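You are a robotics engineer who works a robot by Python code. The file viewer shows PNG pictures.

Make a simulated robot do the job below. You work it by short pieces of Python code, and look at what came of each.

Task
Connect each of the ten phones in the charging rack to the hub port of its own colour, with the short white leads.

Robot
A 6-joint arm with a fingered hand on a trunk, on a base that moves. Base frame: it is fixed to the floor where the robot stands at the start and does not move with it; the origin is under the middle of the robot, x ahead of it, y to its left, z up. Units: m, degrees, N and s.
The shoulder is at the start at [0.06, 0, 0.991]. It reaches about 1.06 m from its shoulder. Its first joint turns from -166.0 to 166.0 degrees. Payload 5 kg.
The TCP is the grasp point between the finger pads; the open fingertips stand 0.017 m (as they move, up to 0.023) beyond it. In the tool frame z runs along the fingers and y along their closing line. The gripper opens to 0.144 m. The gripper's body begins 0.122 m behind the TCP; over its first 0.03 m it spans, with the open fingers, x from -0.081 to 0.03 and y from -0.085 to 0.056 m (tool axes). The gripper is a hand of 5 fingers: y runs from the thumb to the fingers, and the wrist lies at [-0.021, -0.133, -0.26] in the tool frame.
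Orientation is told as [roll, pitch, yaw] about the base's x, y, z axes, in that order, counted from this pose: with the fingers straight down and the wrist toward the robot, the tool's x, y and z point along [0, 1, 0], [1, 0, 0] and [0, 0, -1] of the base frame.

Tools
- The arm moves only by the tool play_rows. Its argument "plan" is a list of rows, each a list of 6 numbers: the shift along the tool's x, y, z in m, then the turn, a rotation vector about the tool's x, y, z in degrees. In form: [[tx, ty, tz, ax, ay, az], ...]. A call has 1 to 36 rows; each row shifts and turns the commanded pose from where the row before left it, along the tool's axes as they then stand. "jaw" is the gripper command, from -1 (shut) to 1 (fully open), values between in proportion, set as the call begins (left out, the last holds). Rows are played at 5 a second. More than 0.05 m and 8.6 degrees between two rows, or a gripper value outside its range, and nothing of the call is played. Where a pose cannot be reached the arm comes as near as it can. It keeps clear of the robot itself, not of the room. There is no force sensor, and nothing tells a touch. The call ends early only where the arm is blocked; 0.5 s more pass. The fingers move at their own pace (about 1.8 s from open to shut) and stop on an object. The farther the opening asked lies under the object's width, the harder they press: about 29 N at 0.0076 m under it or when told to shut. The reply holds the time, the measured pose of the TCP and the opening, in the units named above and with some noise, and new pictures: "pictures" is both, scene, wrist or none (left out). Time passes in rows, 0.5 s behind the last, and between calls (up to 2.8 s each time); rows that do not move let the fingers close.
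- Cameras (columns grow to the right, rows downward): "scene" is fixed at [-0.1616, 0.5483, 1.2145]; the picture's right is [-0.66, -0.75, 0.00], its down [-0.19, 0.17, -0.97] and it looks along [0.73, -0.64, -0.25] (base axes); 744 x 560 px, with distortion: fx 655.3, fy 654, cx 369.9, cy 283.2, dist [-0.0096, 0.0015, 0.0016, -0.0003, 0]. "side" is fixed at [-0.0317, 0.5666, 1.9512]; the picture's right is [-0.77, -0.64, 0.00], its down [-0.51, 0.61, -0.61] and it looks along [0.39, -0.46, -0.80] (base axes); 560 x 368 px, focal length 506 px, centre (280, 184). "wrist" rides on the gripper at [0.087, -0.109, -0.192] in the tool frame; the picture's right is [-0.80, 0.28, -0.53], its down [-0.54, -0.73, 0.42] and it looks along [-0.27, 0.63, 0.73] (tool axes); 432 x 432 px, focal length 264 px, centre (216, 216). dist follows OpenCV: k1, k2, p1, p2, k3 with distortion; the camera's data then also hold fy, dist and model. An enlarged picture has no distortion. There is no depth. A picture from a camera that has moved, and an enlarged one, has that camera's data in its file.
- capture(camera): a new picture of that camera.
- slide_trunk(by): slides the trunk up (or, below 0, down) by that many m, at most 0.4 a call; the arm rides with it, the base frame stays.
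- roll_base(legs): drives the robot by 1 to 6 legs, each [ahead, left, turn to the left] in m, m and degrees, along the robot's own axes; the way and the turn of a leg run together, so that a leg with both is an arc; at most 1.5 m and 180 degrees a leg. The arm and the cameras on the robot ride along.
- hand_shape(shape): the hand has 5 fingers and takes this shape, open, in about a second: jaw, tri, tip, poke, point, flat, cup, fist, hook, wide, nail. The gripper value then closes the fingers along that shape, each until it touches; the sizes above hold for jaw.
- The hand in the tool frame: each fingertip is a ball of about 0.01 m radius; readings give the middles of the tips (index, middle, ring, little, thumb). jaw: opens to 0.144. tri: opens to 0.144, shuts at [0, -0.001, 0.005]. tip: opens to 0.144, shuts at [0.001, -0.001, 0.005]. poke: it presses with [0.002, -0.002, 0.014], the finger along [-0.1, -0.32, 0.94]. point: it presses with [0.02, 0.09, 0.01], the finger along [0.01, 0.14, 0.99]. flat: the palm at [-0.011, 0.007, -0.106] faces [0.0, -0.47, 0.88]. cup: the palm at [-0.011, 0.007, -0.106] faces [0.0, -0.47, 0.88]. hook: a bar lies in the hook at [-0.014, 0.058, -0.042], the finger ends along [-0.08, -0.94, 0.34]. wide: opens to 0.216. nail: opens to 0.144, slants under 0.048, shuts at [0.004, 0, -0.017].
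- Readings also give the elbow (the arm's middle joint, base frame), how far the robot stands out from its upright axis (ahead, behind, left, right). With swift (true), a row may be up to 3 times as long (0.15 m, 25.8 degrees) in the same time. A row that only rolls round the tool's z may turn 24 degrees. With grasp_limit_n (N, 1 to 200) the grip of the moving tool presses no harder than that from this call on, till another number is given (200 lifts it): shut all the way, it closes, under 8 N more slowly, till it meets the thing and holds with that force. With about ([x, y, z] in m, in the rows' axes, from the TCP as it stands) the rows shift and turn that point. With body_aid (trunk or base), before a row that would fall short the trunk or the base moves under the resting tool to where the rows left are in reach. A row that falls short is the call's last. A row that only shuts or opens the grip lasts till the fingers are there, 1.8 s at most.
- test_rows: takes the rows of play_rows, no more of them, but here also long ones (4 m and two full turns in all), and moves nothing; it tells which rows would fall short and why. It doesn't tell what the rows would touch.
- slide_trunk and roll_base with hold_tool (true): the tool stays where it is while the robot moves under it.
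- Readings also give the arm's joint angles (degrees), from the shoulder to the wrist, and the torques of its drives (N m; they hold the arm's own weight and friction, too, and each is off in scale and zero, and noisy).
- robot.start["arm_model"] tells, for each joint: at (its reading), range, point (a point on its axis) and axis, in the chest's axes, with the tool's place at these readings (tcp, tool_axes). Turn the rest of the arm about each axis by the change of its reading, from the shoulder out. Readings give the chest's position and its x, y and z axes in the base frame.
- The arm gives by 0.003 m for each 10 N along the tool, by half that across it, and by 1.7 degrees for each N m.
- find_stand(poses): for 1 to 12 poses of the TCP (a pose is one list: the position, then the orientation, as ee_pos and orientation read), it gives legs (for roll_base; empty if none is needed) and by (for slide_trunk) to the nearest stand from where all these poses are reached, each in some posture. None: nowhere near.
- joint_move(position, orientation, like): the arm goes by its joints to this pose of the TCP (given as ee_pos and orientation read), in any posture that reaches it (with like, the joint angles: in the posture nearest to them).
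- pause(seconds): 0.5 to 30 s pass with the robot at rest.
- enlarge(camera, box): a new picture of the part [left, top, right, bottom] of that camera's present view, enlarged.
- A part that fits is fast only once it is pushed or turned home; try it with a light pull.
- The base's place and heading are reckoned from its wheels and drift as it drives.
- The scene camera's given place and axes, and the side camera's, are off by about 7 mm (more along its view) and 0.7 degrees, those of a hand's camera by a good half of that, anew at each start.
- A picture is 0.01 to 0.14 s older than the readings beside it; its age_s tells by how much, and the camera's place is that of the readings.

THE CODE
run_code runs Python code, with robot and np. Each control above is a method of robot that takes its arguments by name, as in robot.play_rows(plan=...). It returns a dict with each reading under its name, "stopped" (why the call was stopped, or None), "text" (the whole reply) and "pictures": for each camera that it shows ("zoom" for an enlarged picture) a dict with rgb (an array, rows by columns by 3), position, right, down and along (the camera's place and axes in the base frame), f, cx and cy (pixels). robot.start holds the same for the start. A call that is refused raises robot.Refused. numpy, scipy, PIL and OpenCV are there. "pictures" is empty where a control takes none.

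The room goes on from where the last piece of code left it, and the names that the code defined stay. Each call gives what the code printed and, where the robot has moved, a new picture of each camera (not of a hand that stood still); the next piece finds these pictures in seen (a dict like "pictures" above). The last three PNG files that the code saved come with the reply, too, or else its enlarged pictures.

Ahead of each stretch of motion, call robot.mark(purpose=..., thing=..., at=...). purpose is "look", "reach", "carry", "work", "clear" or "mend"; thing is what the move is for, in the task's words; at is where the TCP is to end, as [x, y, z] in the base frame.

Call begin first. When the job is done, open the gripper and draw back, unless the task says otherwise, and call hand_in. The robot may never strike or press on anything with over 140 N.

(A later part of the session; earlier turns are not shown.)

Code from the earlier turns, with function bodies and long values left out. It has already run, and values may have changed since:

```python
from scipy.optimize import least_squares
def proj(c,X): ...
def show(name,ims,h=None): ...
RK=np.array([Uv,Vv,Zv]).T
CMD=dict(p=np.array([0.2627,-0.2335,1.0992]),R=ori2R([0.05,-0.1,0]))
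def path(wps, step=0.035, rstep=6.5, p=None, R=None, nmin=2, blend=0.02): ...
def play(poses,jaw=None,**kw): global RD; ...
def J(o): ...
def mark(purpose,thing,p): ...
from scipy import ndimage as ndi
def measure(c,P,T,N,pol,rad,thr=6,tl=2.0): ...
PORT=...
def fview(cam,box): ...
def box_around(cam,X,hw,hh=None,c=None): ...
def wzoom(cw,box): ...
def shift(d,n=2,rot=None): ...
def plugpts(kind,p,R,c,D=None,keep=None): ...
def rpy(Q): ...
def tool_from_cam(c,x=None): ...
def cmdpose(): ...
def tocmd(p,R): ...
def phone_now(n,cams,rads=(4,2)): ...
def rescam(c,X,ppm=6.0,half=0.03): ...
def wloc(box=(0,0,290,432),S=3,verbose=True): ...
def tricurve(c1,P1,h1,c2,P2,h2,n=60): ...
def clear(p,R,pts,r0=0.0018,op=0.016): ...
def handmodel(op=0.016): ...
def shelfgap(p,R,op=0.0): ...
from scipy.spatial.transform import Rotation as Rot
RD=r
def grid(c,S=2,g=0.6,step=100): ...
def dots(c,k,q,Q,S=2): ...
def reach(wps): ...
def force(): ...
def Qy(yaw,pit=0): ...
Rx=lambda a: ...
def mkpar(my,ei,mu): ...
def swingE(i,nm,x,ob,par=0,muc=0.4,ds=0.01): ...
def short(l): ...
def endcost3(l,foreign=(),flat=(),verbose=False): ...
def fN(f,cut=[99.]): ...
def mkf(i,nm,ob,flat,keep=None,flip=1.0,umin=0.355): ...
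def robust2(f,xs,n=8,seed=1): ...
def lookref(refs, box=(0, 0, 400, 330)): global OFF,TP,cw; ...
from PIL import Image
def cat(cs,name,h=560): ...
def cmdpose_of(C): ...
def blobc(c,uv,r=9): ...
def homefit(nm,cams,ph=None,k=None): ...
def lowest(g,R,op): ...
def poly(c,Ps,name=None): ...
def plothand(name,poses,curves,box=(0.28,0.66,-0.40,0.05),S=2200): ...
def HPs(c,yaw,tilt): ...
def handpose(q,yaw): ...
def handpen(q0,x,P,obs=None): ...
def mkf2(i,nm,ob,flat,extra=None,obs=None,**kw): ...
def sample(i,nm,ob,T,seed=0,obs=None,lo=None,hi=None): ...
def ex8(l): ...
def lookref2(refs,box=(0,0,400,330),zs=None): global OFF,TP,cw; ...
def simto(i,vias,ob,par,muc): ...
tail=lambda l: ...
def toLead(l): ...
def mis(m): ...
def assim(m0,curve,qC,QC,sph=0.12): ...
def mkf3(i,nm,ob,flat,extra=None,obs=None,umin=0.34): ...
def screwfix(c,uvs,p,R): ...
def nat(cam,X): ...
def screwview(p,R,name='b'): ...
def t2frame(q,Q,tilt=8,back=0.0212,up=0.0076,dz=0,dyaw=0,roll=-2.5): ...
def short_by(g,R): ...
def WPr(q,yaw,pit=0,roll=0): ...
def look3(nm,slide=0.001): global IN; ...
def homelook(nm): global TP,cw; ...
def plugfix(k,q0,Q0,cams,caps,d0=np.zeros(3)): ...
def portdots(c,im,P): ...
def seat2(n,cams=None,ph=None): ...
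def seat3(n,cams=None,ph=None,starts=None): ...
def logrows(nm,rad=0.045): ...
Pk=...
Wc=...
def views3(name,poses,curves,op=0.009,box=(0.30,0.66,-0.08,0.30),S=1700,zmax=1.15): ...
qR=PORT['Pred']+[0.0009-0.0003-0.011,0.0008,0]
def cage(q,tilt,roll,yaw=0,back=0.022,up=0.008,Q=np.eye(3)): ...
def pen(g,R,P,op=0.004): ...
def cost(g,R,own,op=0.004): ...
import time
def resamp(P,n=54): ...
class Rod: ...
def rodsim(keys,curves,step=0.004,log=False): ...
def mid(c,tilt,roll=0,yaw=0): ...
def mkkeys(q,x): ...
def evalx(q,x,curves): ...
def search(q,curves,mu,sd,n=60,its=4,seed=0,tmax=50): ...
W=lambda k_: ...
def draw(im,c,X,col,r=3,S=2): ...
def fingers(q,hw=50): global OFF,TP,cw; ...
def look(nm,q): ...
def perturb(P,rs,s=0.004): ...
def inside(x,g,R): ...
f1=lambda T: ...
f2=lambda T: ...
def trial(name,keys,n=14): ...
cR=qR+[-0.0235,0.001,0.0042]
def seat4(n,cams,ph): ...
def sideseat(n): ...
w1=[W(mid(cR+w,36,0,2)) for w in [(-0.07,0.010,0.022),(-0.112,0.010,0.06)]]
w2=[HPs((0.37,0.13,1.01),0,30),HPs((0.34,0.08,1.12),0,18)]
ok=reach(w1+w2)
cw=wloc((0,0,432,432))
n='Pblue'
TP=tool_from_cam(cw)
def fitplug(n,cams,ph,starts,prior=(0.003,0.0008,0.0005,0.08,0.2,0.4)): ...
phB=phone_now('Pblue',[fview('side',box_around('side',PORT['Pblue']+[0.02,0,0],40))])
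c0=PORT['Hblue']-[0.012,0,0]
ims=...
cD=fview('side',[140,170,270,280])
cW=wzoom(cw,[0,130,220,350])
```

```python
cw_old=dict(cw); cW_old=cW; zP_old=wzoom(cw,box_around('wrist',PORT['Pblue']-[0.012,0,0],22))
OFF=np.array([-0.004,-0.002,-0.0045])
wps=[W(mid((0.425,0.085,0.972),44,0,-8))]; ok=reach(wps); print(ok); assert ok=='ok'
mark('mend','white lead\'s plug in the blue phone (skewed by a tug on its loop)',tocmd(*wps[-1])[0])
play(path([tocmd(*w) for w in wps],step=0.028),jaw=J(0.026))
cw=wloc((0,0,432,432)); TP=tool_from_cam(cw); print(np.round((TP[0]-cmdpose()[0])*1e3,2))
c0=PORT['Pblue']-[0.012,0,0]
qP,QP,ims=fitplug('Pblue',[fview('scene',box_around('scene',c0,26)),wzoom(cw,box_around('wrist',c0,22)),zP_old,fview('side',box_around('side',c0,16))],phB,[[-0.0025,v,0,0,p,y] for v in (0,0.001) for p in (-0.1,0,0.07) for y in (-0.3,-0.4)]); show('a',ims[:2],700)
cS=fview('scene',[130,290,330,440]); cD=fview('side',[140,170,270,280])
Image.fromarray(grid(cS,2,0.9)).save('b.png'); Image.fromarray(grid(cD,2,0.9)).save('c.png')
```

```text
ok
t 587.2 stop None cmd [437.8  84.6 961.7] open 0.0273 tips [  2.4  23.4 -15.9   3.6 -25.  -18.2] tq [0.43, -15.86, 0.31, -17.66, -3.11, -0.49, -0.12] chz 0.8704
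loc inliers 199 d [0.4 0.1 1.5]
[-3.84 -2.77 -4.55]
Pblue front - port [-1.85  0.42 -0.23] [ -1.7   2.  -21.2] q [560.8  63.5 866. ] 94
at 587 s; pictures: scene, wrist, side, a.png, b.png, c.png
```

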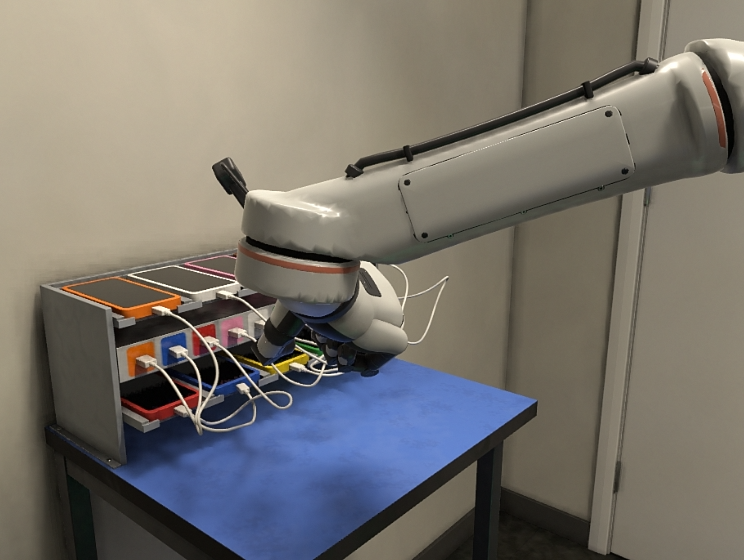

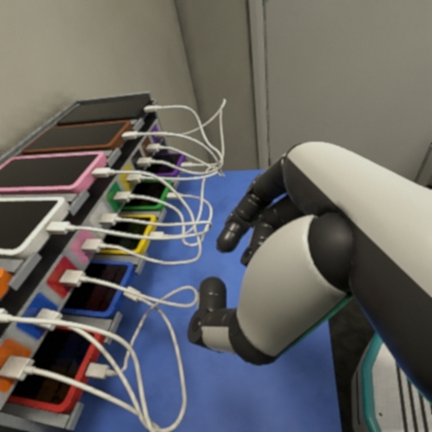

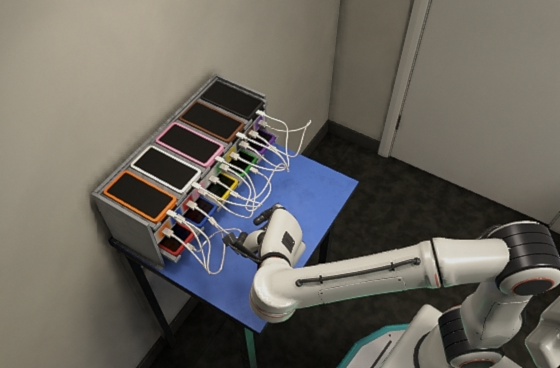

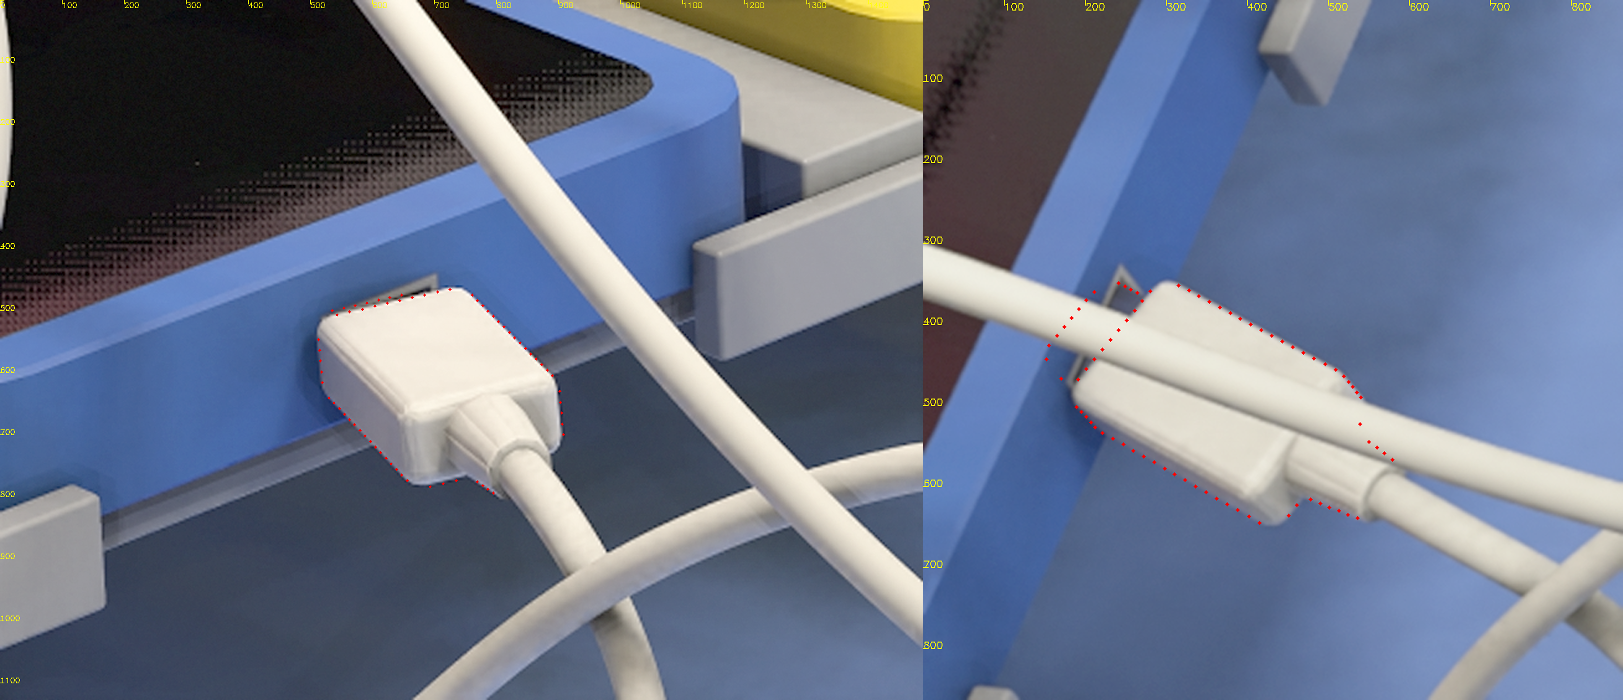

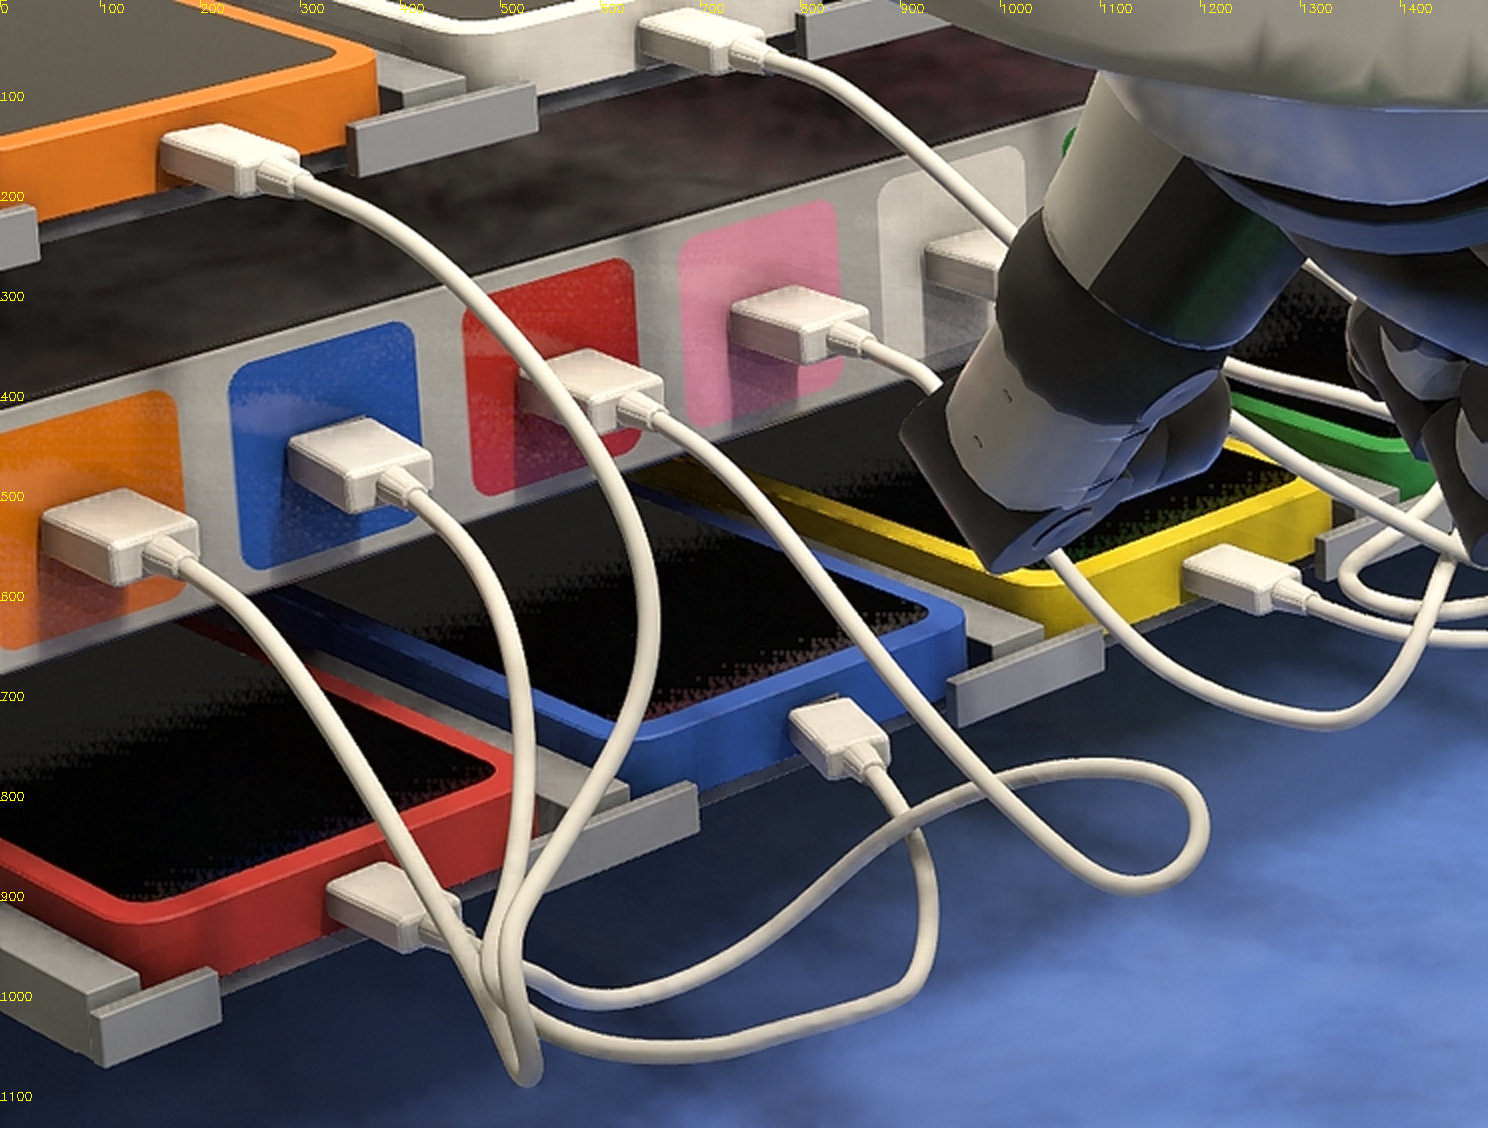

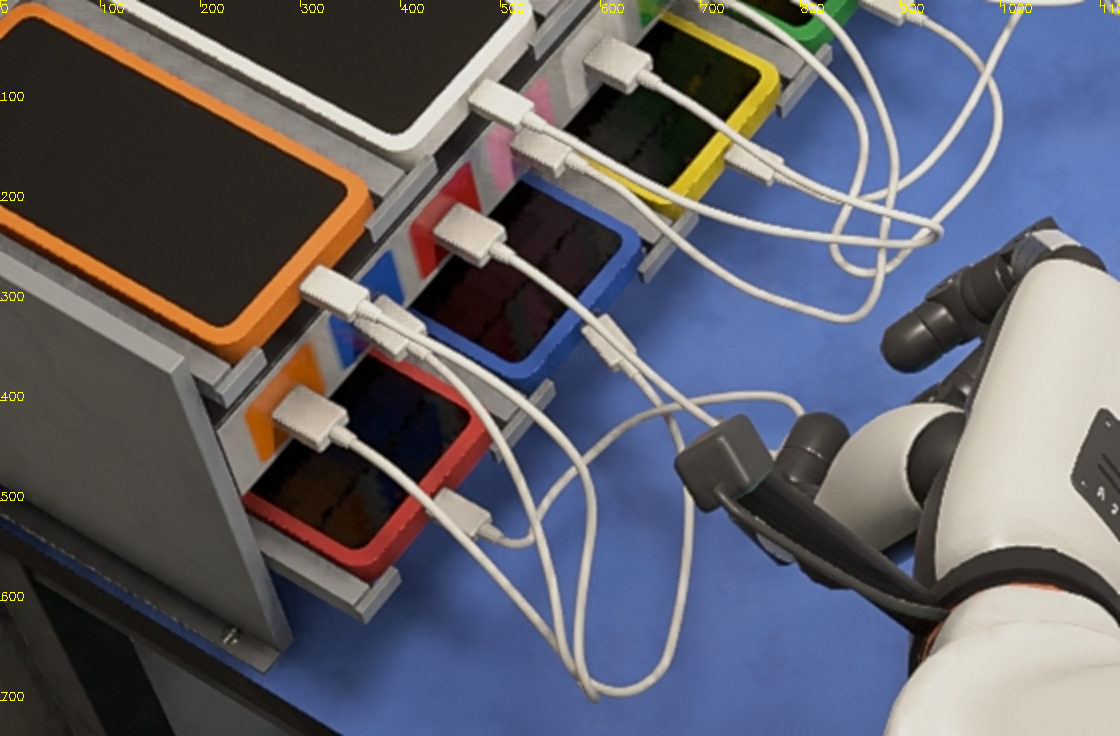

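```python
Rc=tricurve(cS,[(462,942),(500,955),(535,972),(570,993),(615,998),(670,985),(740,950),(800,905),(860,855),(920,815),(990,785),(1060,768),(1120,768),(1170,783),(1197,815),(1195,850),(1165,878),(1125,884),(1085,868),(1030,825),(970,765),(900,680),(830,590),(760,510),(700,450),(660,420)],1128,cD,[(500,540),(518,544),(533,535),(540,510),(560,483),(600,447),(640,420),(680,405),(730,398),(775,397),(797,407),(804,428),(795,448),(775,454),(750,445),(715,420),(680,395),(640,362),(600,322),(550,283),(512,257)],736,n=90)
Bc=tricurve(cS,[(875,775),(900,810),(920,855),(930,900),(925,960),(905,995),(860,1012),(800,1030),(730,1048),(660,1054),(590,1042),(535,1020),(497,990),(488,960),(500,915),(517,850),(525,770),(522,690),(505,610),(475,555),(440,515),(415,497)],1128,cD,[(635,375),(660,405),(678,440),(688,490),(689,540),(682,600),(672,650),(655,678),(625,691),(595,688),(572,668),(560,630),(550,570),(535,510),(515,460),(490,420),(455,378),(428,355)],736,n=90)
Oc=tricurve(cS,[(305,185),(370,215),(440,268),(510,340),(570,415),(620,495),(647,570),(652,630),(638,700),(605,770),(560,845),(520,905),(510,950),(520,1010),(533,1055),(528,1078),(512,1060),(485,995),(440,915),(390,825),(330,725),(270,645),(225,595),(185,568)],1128,cD,[(380,314),(430,342),(490,378),(540,415),(575,452),(590,490),(590,540),(583,600),(581,650),(586,680),(594,696),(575,672),(545,630),(500,578),(450,528),(400,478),(358,447)],736,n=90)
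Pk1=tricurve(cS,[(868,345),(920,372),(980,450),(1055,560),(1110,630),(1180,685),(1260,713),(1330,722),(1380,695),(1420,635),(1445,565)],1128,cD,[(585,167),(640,200),(690,250),(740,285),(800,310),(840,318),(865,308),(880,270),(890,215),(892,170)],736,n=45)
for n,P in (('Rc',Rc),('Bc',Bc),('Oc',Oc),('Pk1',Pk1)): print(n,np.round(np.array(P)[::4]*1e3).astype(int).tolist(),round(np.linalg.norm(np.diff(P,axis=0),axis=1).sum(),3))
im=poly(cw,[Rc,Bc,Oc,Pk1,Wc,Pk]); Image.fromarray(im[500:2592,0:1600]).resize((1000,1307)).save('a.png'); print(im.shape)
```

```text
Rc [[543, 154, 866], [537, 146, 860], [549, 126, 844], [551, 110, 839], [548, 99, 842], [543, 90, 848], [535, 84, 856], [526, 78, 865], [516, 72, 872], [504, 67, 877], [494, 60, 879], [484, 54, 876], [473, 62, 870], [478, 71, 866], [490, 74, 869], [502, 75, 874], [513, 76, 881], [521, 78, 889], [532, 79, 897], [545, 77, 903], [558, 76, 910], [569, 78, 917], [582, 79, 923]] 0.315
Bc [[541, 72, 868], [530, 75, 864], [520, 79, 859], [512, 85, 854], [501, 97, 852], [485, 118, 860], [472, 139, 869], [462, 157, 877], [456, 170, 883], [456, 180, 886], [460, 187, 888], [464, 192, 891], [474, 193, 893], [483, 190, 896], [492, 181, 898], [501, 172, 901], [507, 166, 905], [513, 161, 911], [523, 154, 915], [542, 142, 915], [556, 135, 917], [569, 131, 921], [582, 129, 924]] 0.317
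Oc [[577, 151, 985], [561, 149, 983], [548, 147, 977], [538, 145, 970], [530, 143, 962], [522, 141, 953], [514, 140, 944], [506, 142, 935], [499, 147, 926], [495, 155, 918], [490, 165, 912], [482, 179, 908], [474, 192, 905], [474, 192, 893], [478, 188, 878], [492, 184, 881], [505, 180, 886], [518, 178, 892], [527, 177, 900], [536, 177, 908], [550, 175, 914], [566, 172, 919], [580, 173, 925]] 0.309
Pk1 [[586, 33, 925], [572, 30, 920], [563, 28, 910], [552, 28, 901], [543, 27, 892], [534, 24, 882], [524, 20, 874], [509, 17, 871], [494, 14, 871], [482, 9, 878], [478, 2, 888], [480, -7, 898]] 0.156
(2592, 2592, 3)
at 587 s; pictures: a.png
```

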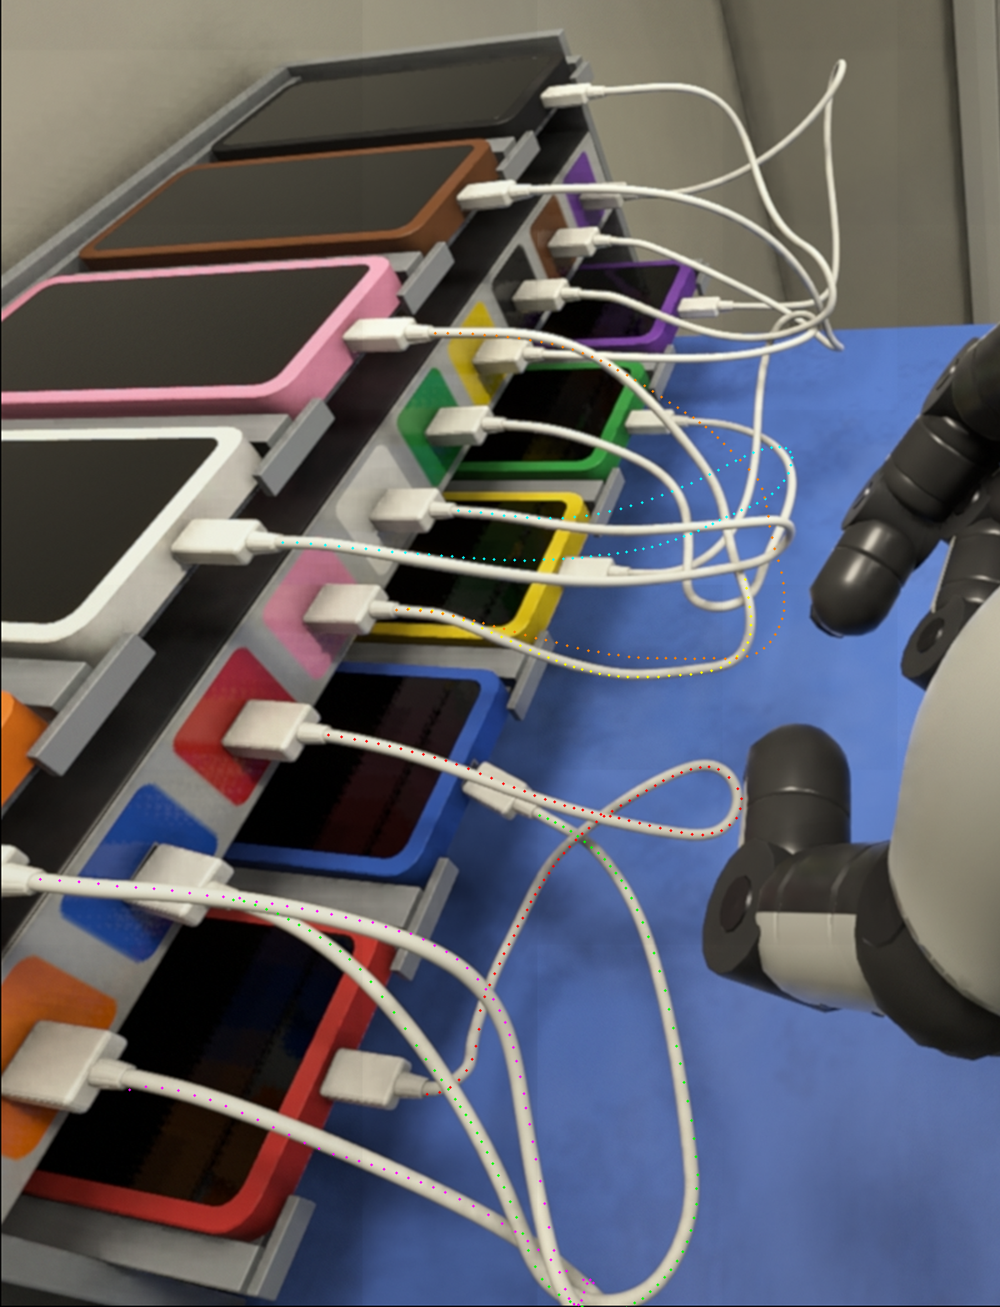

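```python
cv=lambda L:[(x*1.6,y*1.6+500) for x,y in L]
Wc=tricurve(cw,cv([(445,510),(520,518),(600,527),(680,527),(750,522),(785,523),(790,533),(765,555),(720,570),(660,579),(580,578),(500,568),(420,555),(350,546),(280,541)]),2592,cD,[(660,85),(710,118),(760,155),(810,188),(870,208),(920,220),(938,232),(925,240),(880,243),(820,240),(760,228),(700,208),(640,180),(590,152),(548,128)],736,n=70)
Wc=ndi.gaussian_filter1d(Wc,1.5,axis=0,mode='nearest'); print(np.round(Wc[::5]*1e3).astype(int).tolist())
tail=Pk[56:]; Pk2=np.vstack([Pk1,tail+np.linspace(1,0,len(tail))[:,None]*[0.006,0.01,-0.008]])
CB=[Rc,Bc[4:],Oc,Pk2,Wc]
cP=qP-QP[:,0]*0.0235; print(cP)
def wedge(x,g,R):
    # lead lying between two fingers (inside the row of index..little)
    t=(x-g)@R*1e3; hm=handmodel(0.02); n=0
    for a,b in (('index','middle'),('middle','ring'),('ring','little')):
        A=hm[a][0]*1e3; B=hm[b][0]*1e3; M=(A+B)[(10 if a=='index' else 0):]/2
        n+=int((np.linalg.norm(t[:,None]-M[None],axis=2).min(1)<7).sum())
    return n
def planB(tilt,roll,yaw,op,v1,z1,v0,z0):
    up=0.008*np.cos(np.radians(tilt))**2; c=cP+[0.001*(tilt<30),-0.001,up]; ch=np.array([0.5405,0.0592,0.8658+up])
    P_=lambda p,y,o:(*mid(p,tilt,roll,y),o)
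    keys=[P_(c+[-0.10,v0,z0],yaw,op),P_(c+[-0.045,v1,z1],yaw,op),P_(c+[-0.004,0,0.004],yaw,op),P_(c,yaw,op),P_(c,yaw,0),P_(ch,0,0),P_(ch+[0.002,0,0],0,0),P_(ch+[-0.003,0,0],0,0),P_(ch+[-0.003,0,0],0,op),P_(ch+[-0.045,v1+0.008,z1],-3,op),P_(ch+[-0.10,v0+0.012,z0],-5,op)]
    return keys
t0=time.time()
for tilt in (12,22,32,44):
  for roll in (0,12):
    for yaw in (-6,-14):
      for v1,z1,v0,z0 in ((0.004,0.035,0.012,0.07),):
        keys=planB(tilt,roll,yaw,0.024,v1,z1,v0,z0)
        mx,mF,sn,hits=rodsim(keys,CB,step=0.004)
        print(tilt,roll,yaw,np.round(mx*1e3).astype(int),np.round(mF,1),[''.join(sorted(h)) for h in hits],'wedge',[max(wedge(sn[j][i],*keys[j+1][:2]) for j in (2,5,6)) for i in range(5)],'end',[round(np.abs(a-resamp(b)).max()*1e3) for a,b in zip(sn[-1],CB)],'rack',min(min(shelfgap(*k_).values()) for k_ in keys))
```

```text
[[582, -9, 930], [564, -11, 924], [537, -6, 926], [510, 0, 931], [490, -5, 927], [472, -15, 919], [472, -13, 906], [488, 2, 911], [501, 19, 928], [513, 33, 944], [523, 44, 959], [533, 52, 972], [546, 56, 981], [562, 58, 985]]
[0.5389 0.072  0.8668]
12 0 -6 [ 4  6 15 18 54] [0.1 0.3 0.3 0.6 1.8] ['t', 't', 't', 'i', 'ip'] wedge [0, 0, 0, 0, 0] end [0, 0, 0, 0, 0] rack 17.2
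12 0 -14 [ 4 14 17 18 54] [0.1 1.  0.5 0.6 1.8] ['mt', 't', 't', 'i', 'ip'] wedge [0, 0, 0, 0, 0] end [0, 0, 0, 0, 0] rack 13.9
12 12 -6 [ 5  0  1 23 71] [0.3 0.  0.  0.7 2.2] ['t', '', 't', 'i', 'ip'] wedge [0, 0, 0, 0, 0] end [0, 0, 0, 0, 0] rack 18.1
12 12 -14 [ 5  0  3 23 71] [0.3 0.1 0.1 0.8 2.2] ['t', 't', 't', 'i', 'ip'] wedge [0, 0, 0, 0, 0] end [0, 0, 0, 0, 0] rack 16.3
22 0 -6 [ 6  1 14 16 47] [0.2 0.1 0.3 0.6 0.9] ['mrt', 't', 't', 'i', 'i'] wedge [0, 0, 0, 0, 0] end [0, 0, 0, 0, 0] rack 16.8
22 0 -14 [ 6 10 20 16 47] [0.3 0.5 0.4 0.6 1. ] ['mrt', 't', 't', 'i', 'i'] wedge [0, 0, 0, 0, 0] end [0, 0, 0, 0, 0] rack 13.7
22 12 -6 [ 6  0  2 21 57] [0.3 0.  0.1 0.8 1.1] ['mrt', '', 't', 'i', 'ip'] wedge [0, 0, 0, 0, 0] end [0, 0, 0, 0, 0] rack 18.5
22 12 -14 [ 6  0  5 21 57] [0.3 0.  0.1 0.8 1.1] ['mrt', '', 't', 'i', 'ip'] wedge [0, 0, 0, 0, 0] end [0, 0, 0, 0, 0] rack 15.7
32 0 -6 [15  0 11 16 36] [0.5 0.  0.3 0.5 0.7] ['mrt', '', 't', 'i', 'i'] wedge [0, 0, 0, 0, 0] end [0, 0, 0, 0, 0] rack 17.2
32 0 -14 [15  4 20 16 36] [0.5 0.2 0.3 0.4 0.6] ['mrt', 't', 't', 'i', 'i'] wedge [0, 0, 0, 0, 0] end [0, 0, 0, 0, 0] rack 14.2
32 12 -6 [16  0  1 21 44] [0.5 0.  0.  0.5 0.8] ['mrt', '', 't', 'i', 'i'] wedge [0, 0, 0, 0, 0] end [0, 0, 0, 0, 0] rack 18.6
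32 12 -14 [16  0  6 21 44] [0.5 0.  0.1 0.8 0.6] ['mrt', '', 't', 'i', 'i'] wedge [0, 0, 0, 0, 0] end [0, 0, 0, 0, 0] rack 15.9
44 0 -6 [27  0  3 16 25] [0.9 0.  0.1 0.4 0.3] ['mrt', '', 't', 'i', 'i'] wedge [0, 0, 0, 0, 0] end [0, 0, 0, 0, 0] rack 16.6
44 0 -14 [27  0 15 16 25] [0.8 0.  0.3 0.4 0.3] ['mrt', '', 't', 'i', 'i'] wedge [0, 0, 0, 0, 0] end [0, 0, 0, 0, 0] rack 13.5
44 12 -6 [30  0  0 22 28] [0.7 0.  0.  0.6 0.4] ['mrt', '', '', 'im', 'i'] wedge [0, 0, 0, 0, 0] end [0, 0, 0, 0, 0] rack 18.0
44 12 -14 [30  0  6 22 28] [0.7 0.  0.2 0.6 0.4] ['mrt', '', 't', 'im', 'i'] wedge [0, 0, 0, 0, 0] end [0, 0, 0, 0, 0] rack 15.0
at 587 s; pictures: none, as the robot has not moved
```

```python
tilt,roll,yaw=38,2,-7
OFF=np.array([-0.004,-0.0022,-0.0043])
cB=cP+[0.0005,-0.001,0.0038]
kk=[mid(cB+w,tilt,roll,yaw) for w in [(-0.075,0.008,0.06),(-0.043,0.004,0.034),(-0.012,0.001,0.011),(0,0,0)]]
wps=[W(x) for x in kk]; ok=reach(wps); print(ok); assert ok=='ok'
mark('mend','white lead\'s plug in the blue phone (regrip to straighten it)',tocmd(*wps[-1])[0])
play(path([tocmd(*w) for w in wps],step=0.016,blend=0.012))
Tfree=np.array(RD['joint torques']); T0=Tfree
fingers(qP,46)
c0=PORT['Pblue']-[0.012,0,0]
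q2,Q2,ims=fitplug('Pblue',[wzoom(cw,box_around('wrist',c0,26)),fview('side',box_around('side',c0,16))],phB,[[-0.002,0.0004,0,0,p,y] for p in (-0.1,0) for y in (-0.3,-0.4)],prior=(0.003,0.0003,0.0001,0.05,0.1,0.4)); show('c',ims,700)
```

```text
ok
t 589.9 stop None cmd [550.7  71.7 859.2] open 0.0266 tips [  3.9  24.2 -16.3   3.6 -25.  -18.2] tq [1.57, -24.58, -0.12, -16.93, -2.8, -0.31, -0.02] chz 0.8704
loc inliers 174 d [-0.6  0.7  1.9]
tool-cmd [-4.02 -0.81 -3.47]
index [-23.8 -15.8   5.1] thumb [-19.5  33.2   6.2] mid [-21.6   8.7   5.6]
Pblue front - port [-3.33  1.69  1.57] [ -4.2   2.4 -21.5] q [559.3  64.8 867.9] 65
at 590 s; pictures: scene, wrist, side, a.png, b.png, c.png
```

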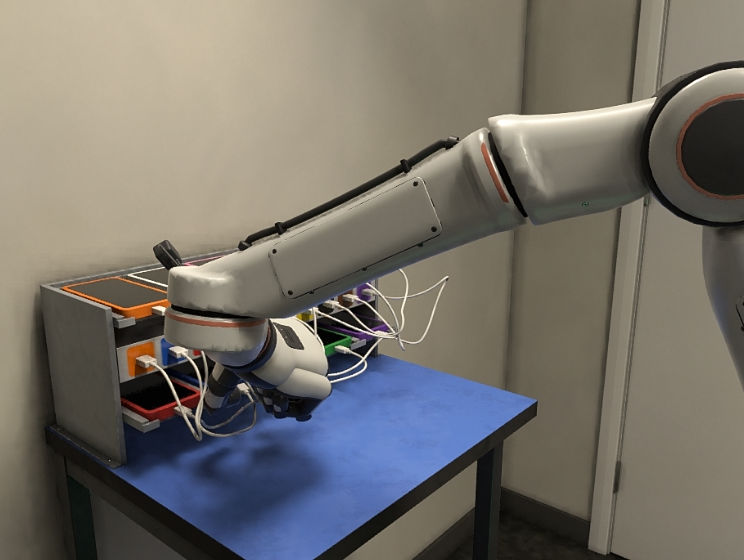

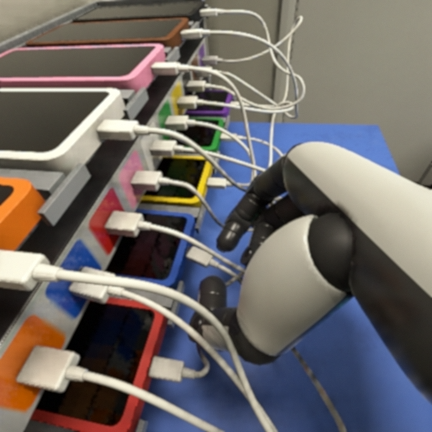

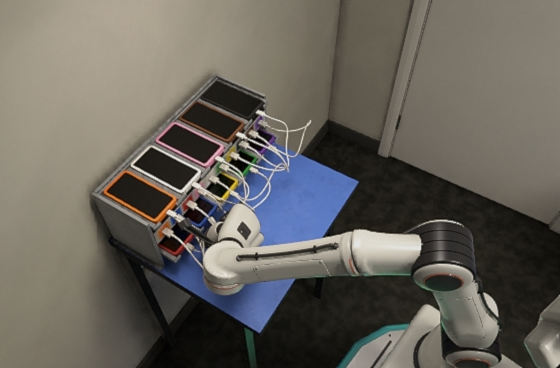

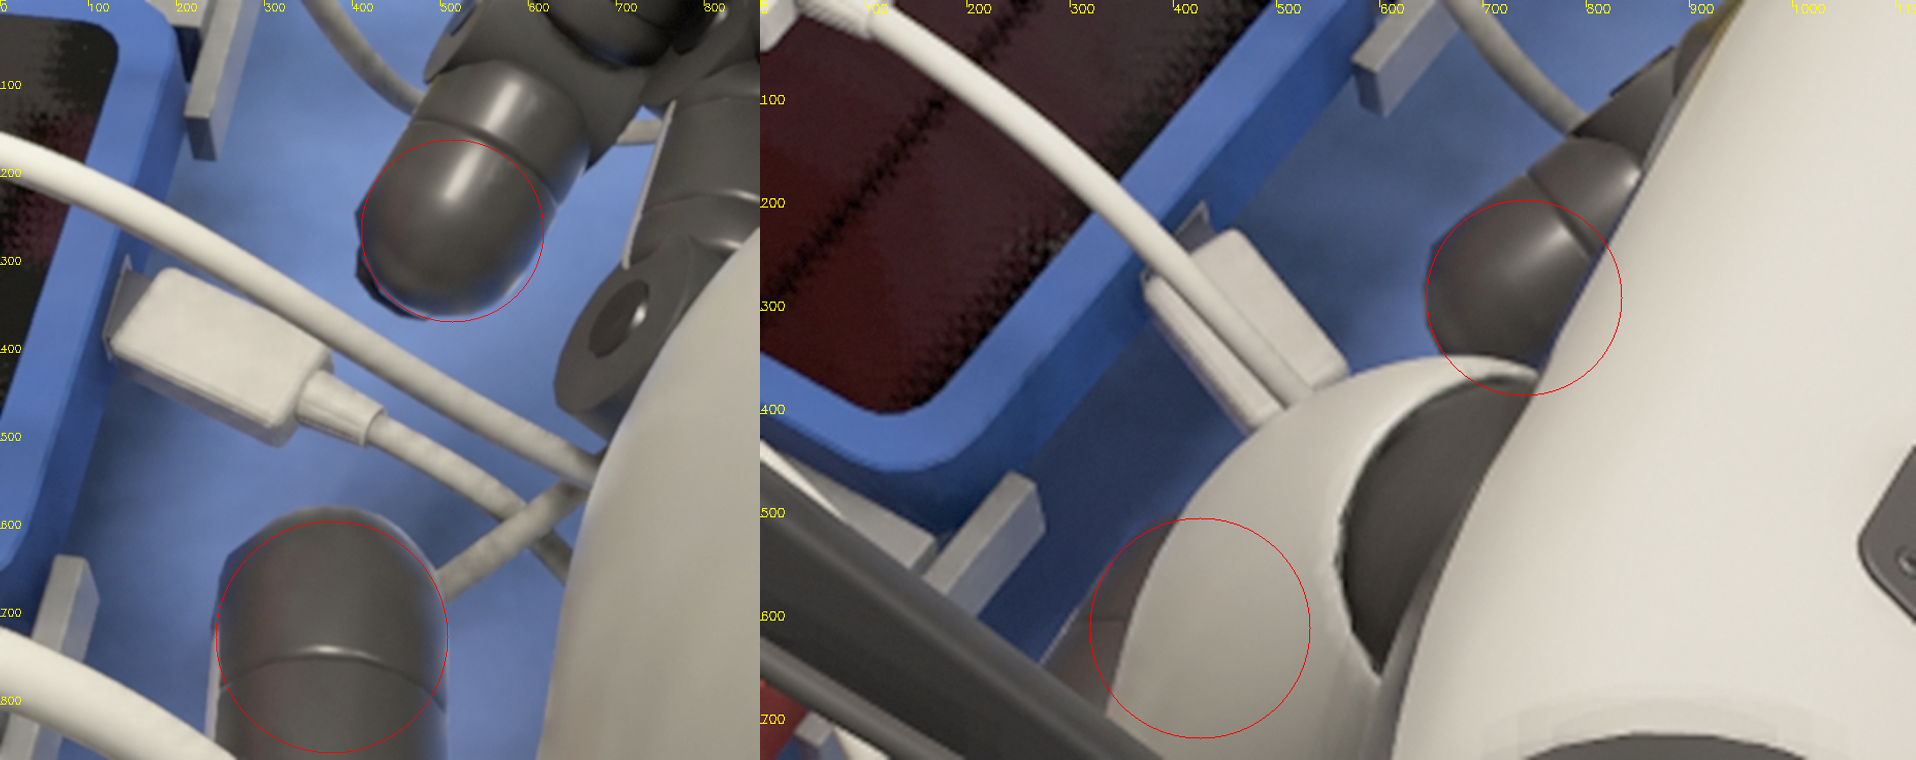

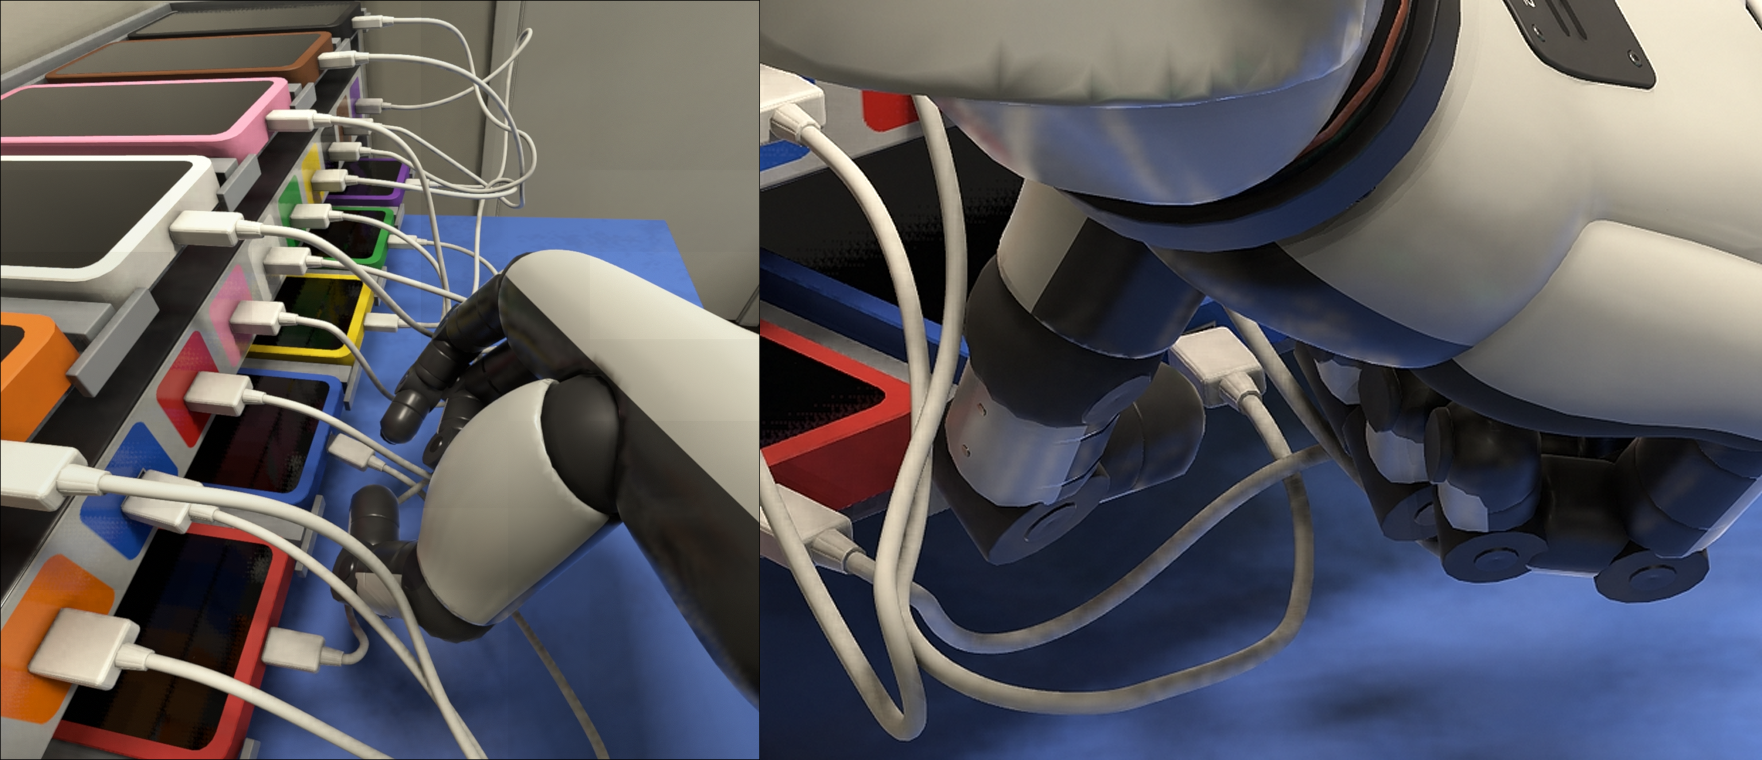

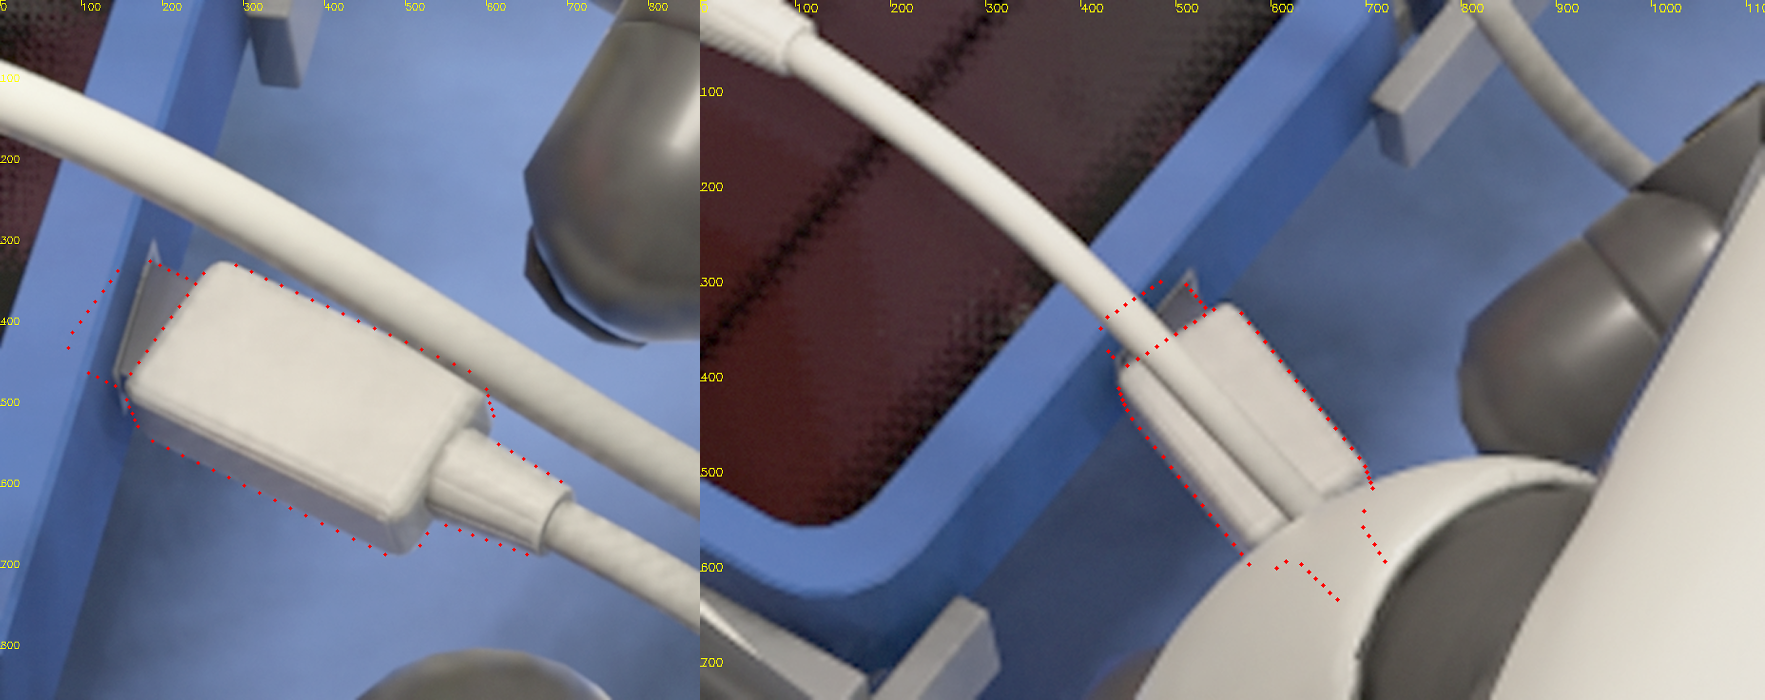

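```python
c0=qP-[0.015,0,0]; za=wzoom(cw,box_around('wrist',c0,46)); zb=fview('side',box_around('side',c0,23))
Rs=tricurve(zb,[(115,20),(200,72),(280,132),(350,197),(420,268),(480,335),(535,398)],760,za,[(-100,112),(0,152),(100,197),(200,247),(300,303),(400,360),(500,418),(595,470)],760,n=12)
print(np.round(Rs*1e3).astype(int).tolist()); cl=clear(TP[0],TP[1],Rs,op=0.0); print(cl)
if min(cl['index'],cl['thumb'])>1.5:
    mark('mend','white lead\'s plug in the blue phone (grip)',CMD['p'])
    d=np.array([0.0003,-0.0003,-0.0005]); play(shift(d,2)+[(CMD['p']+RK@d,CMD['R'].copy())]*2,jaw=-1,grasp_limit_n=10)
    print('F',force()); fingers(qP,40)
    c0=PORT['Pblue']-[0.012,0,0]
    q2,Q2,ims=fitplug('Pblue',[wzoom(cw,box_around('wrist',c0,26))],phB,[[-0.002,0.0004,0,0,0,y] for y in (-0.2,-0.3,-0.4)],prior=(0.003,0.0003,0.00002,0.05,0.03,0.4)); show('c',ims,700)
```

```text
[[579, 86, 937], [577, 83, 930], [574, 81, 925], [571, 80, 921], [567, 79, 917], [562, 79, 915], [558, 80, 913], [554, 80, 910], [549, 80, 907], [545, 81, 905], [541, 82, 902], [536, 83, 900]]
{'index': 24.9, 'thumb': 14.8, 'middle': 23.1, 'ring': 46.4, 'little': 68.0, 'palm': 66.1}
t 592.2 stop None cmd [551.   71.4 858.7] open 0.003 tips [  3.7  12.9 -14.3   2.3 -12.8 -17.6] tq [0.02, -24.08, 0.42, -17.73, -2.85, -0.75, -0.12] chz 0.8704
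F 1.9
loc inliers 176 d [-0.1 -0.5  2.2]
tool-cmd [-4.22 -1.82 -2.87]
index [-21.4  -6.    3.4] thumb [-21.4  19.8   5.1] mid [-21.4   6.9   4.2]
Pblue front - port [-1.63 -0.31  0.  ] [ -5.1 -22.6 -19.5] q [561.7  62.2 861.6] 24
at 592 s; pictures: scene, wrist, side, a.png, b.png, c.png
```

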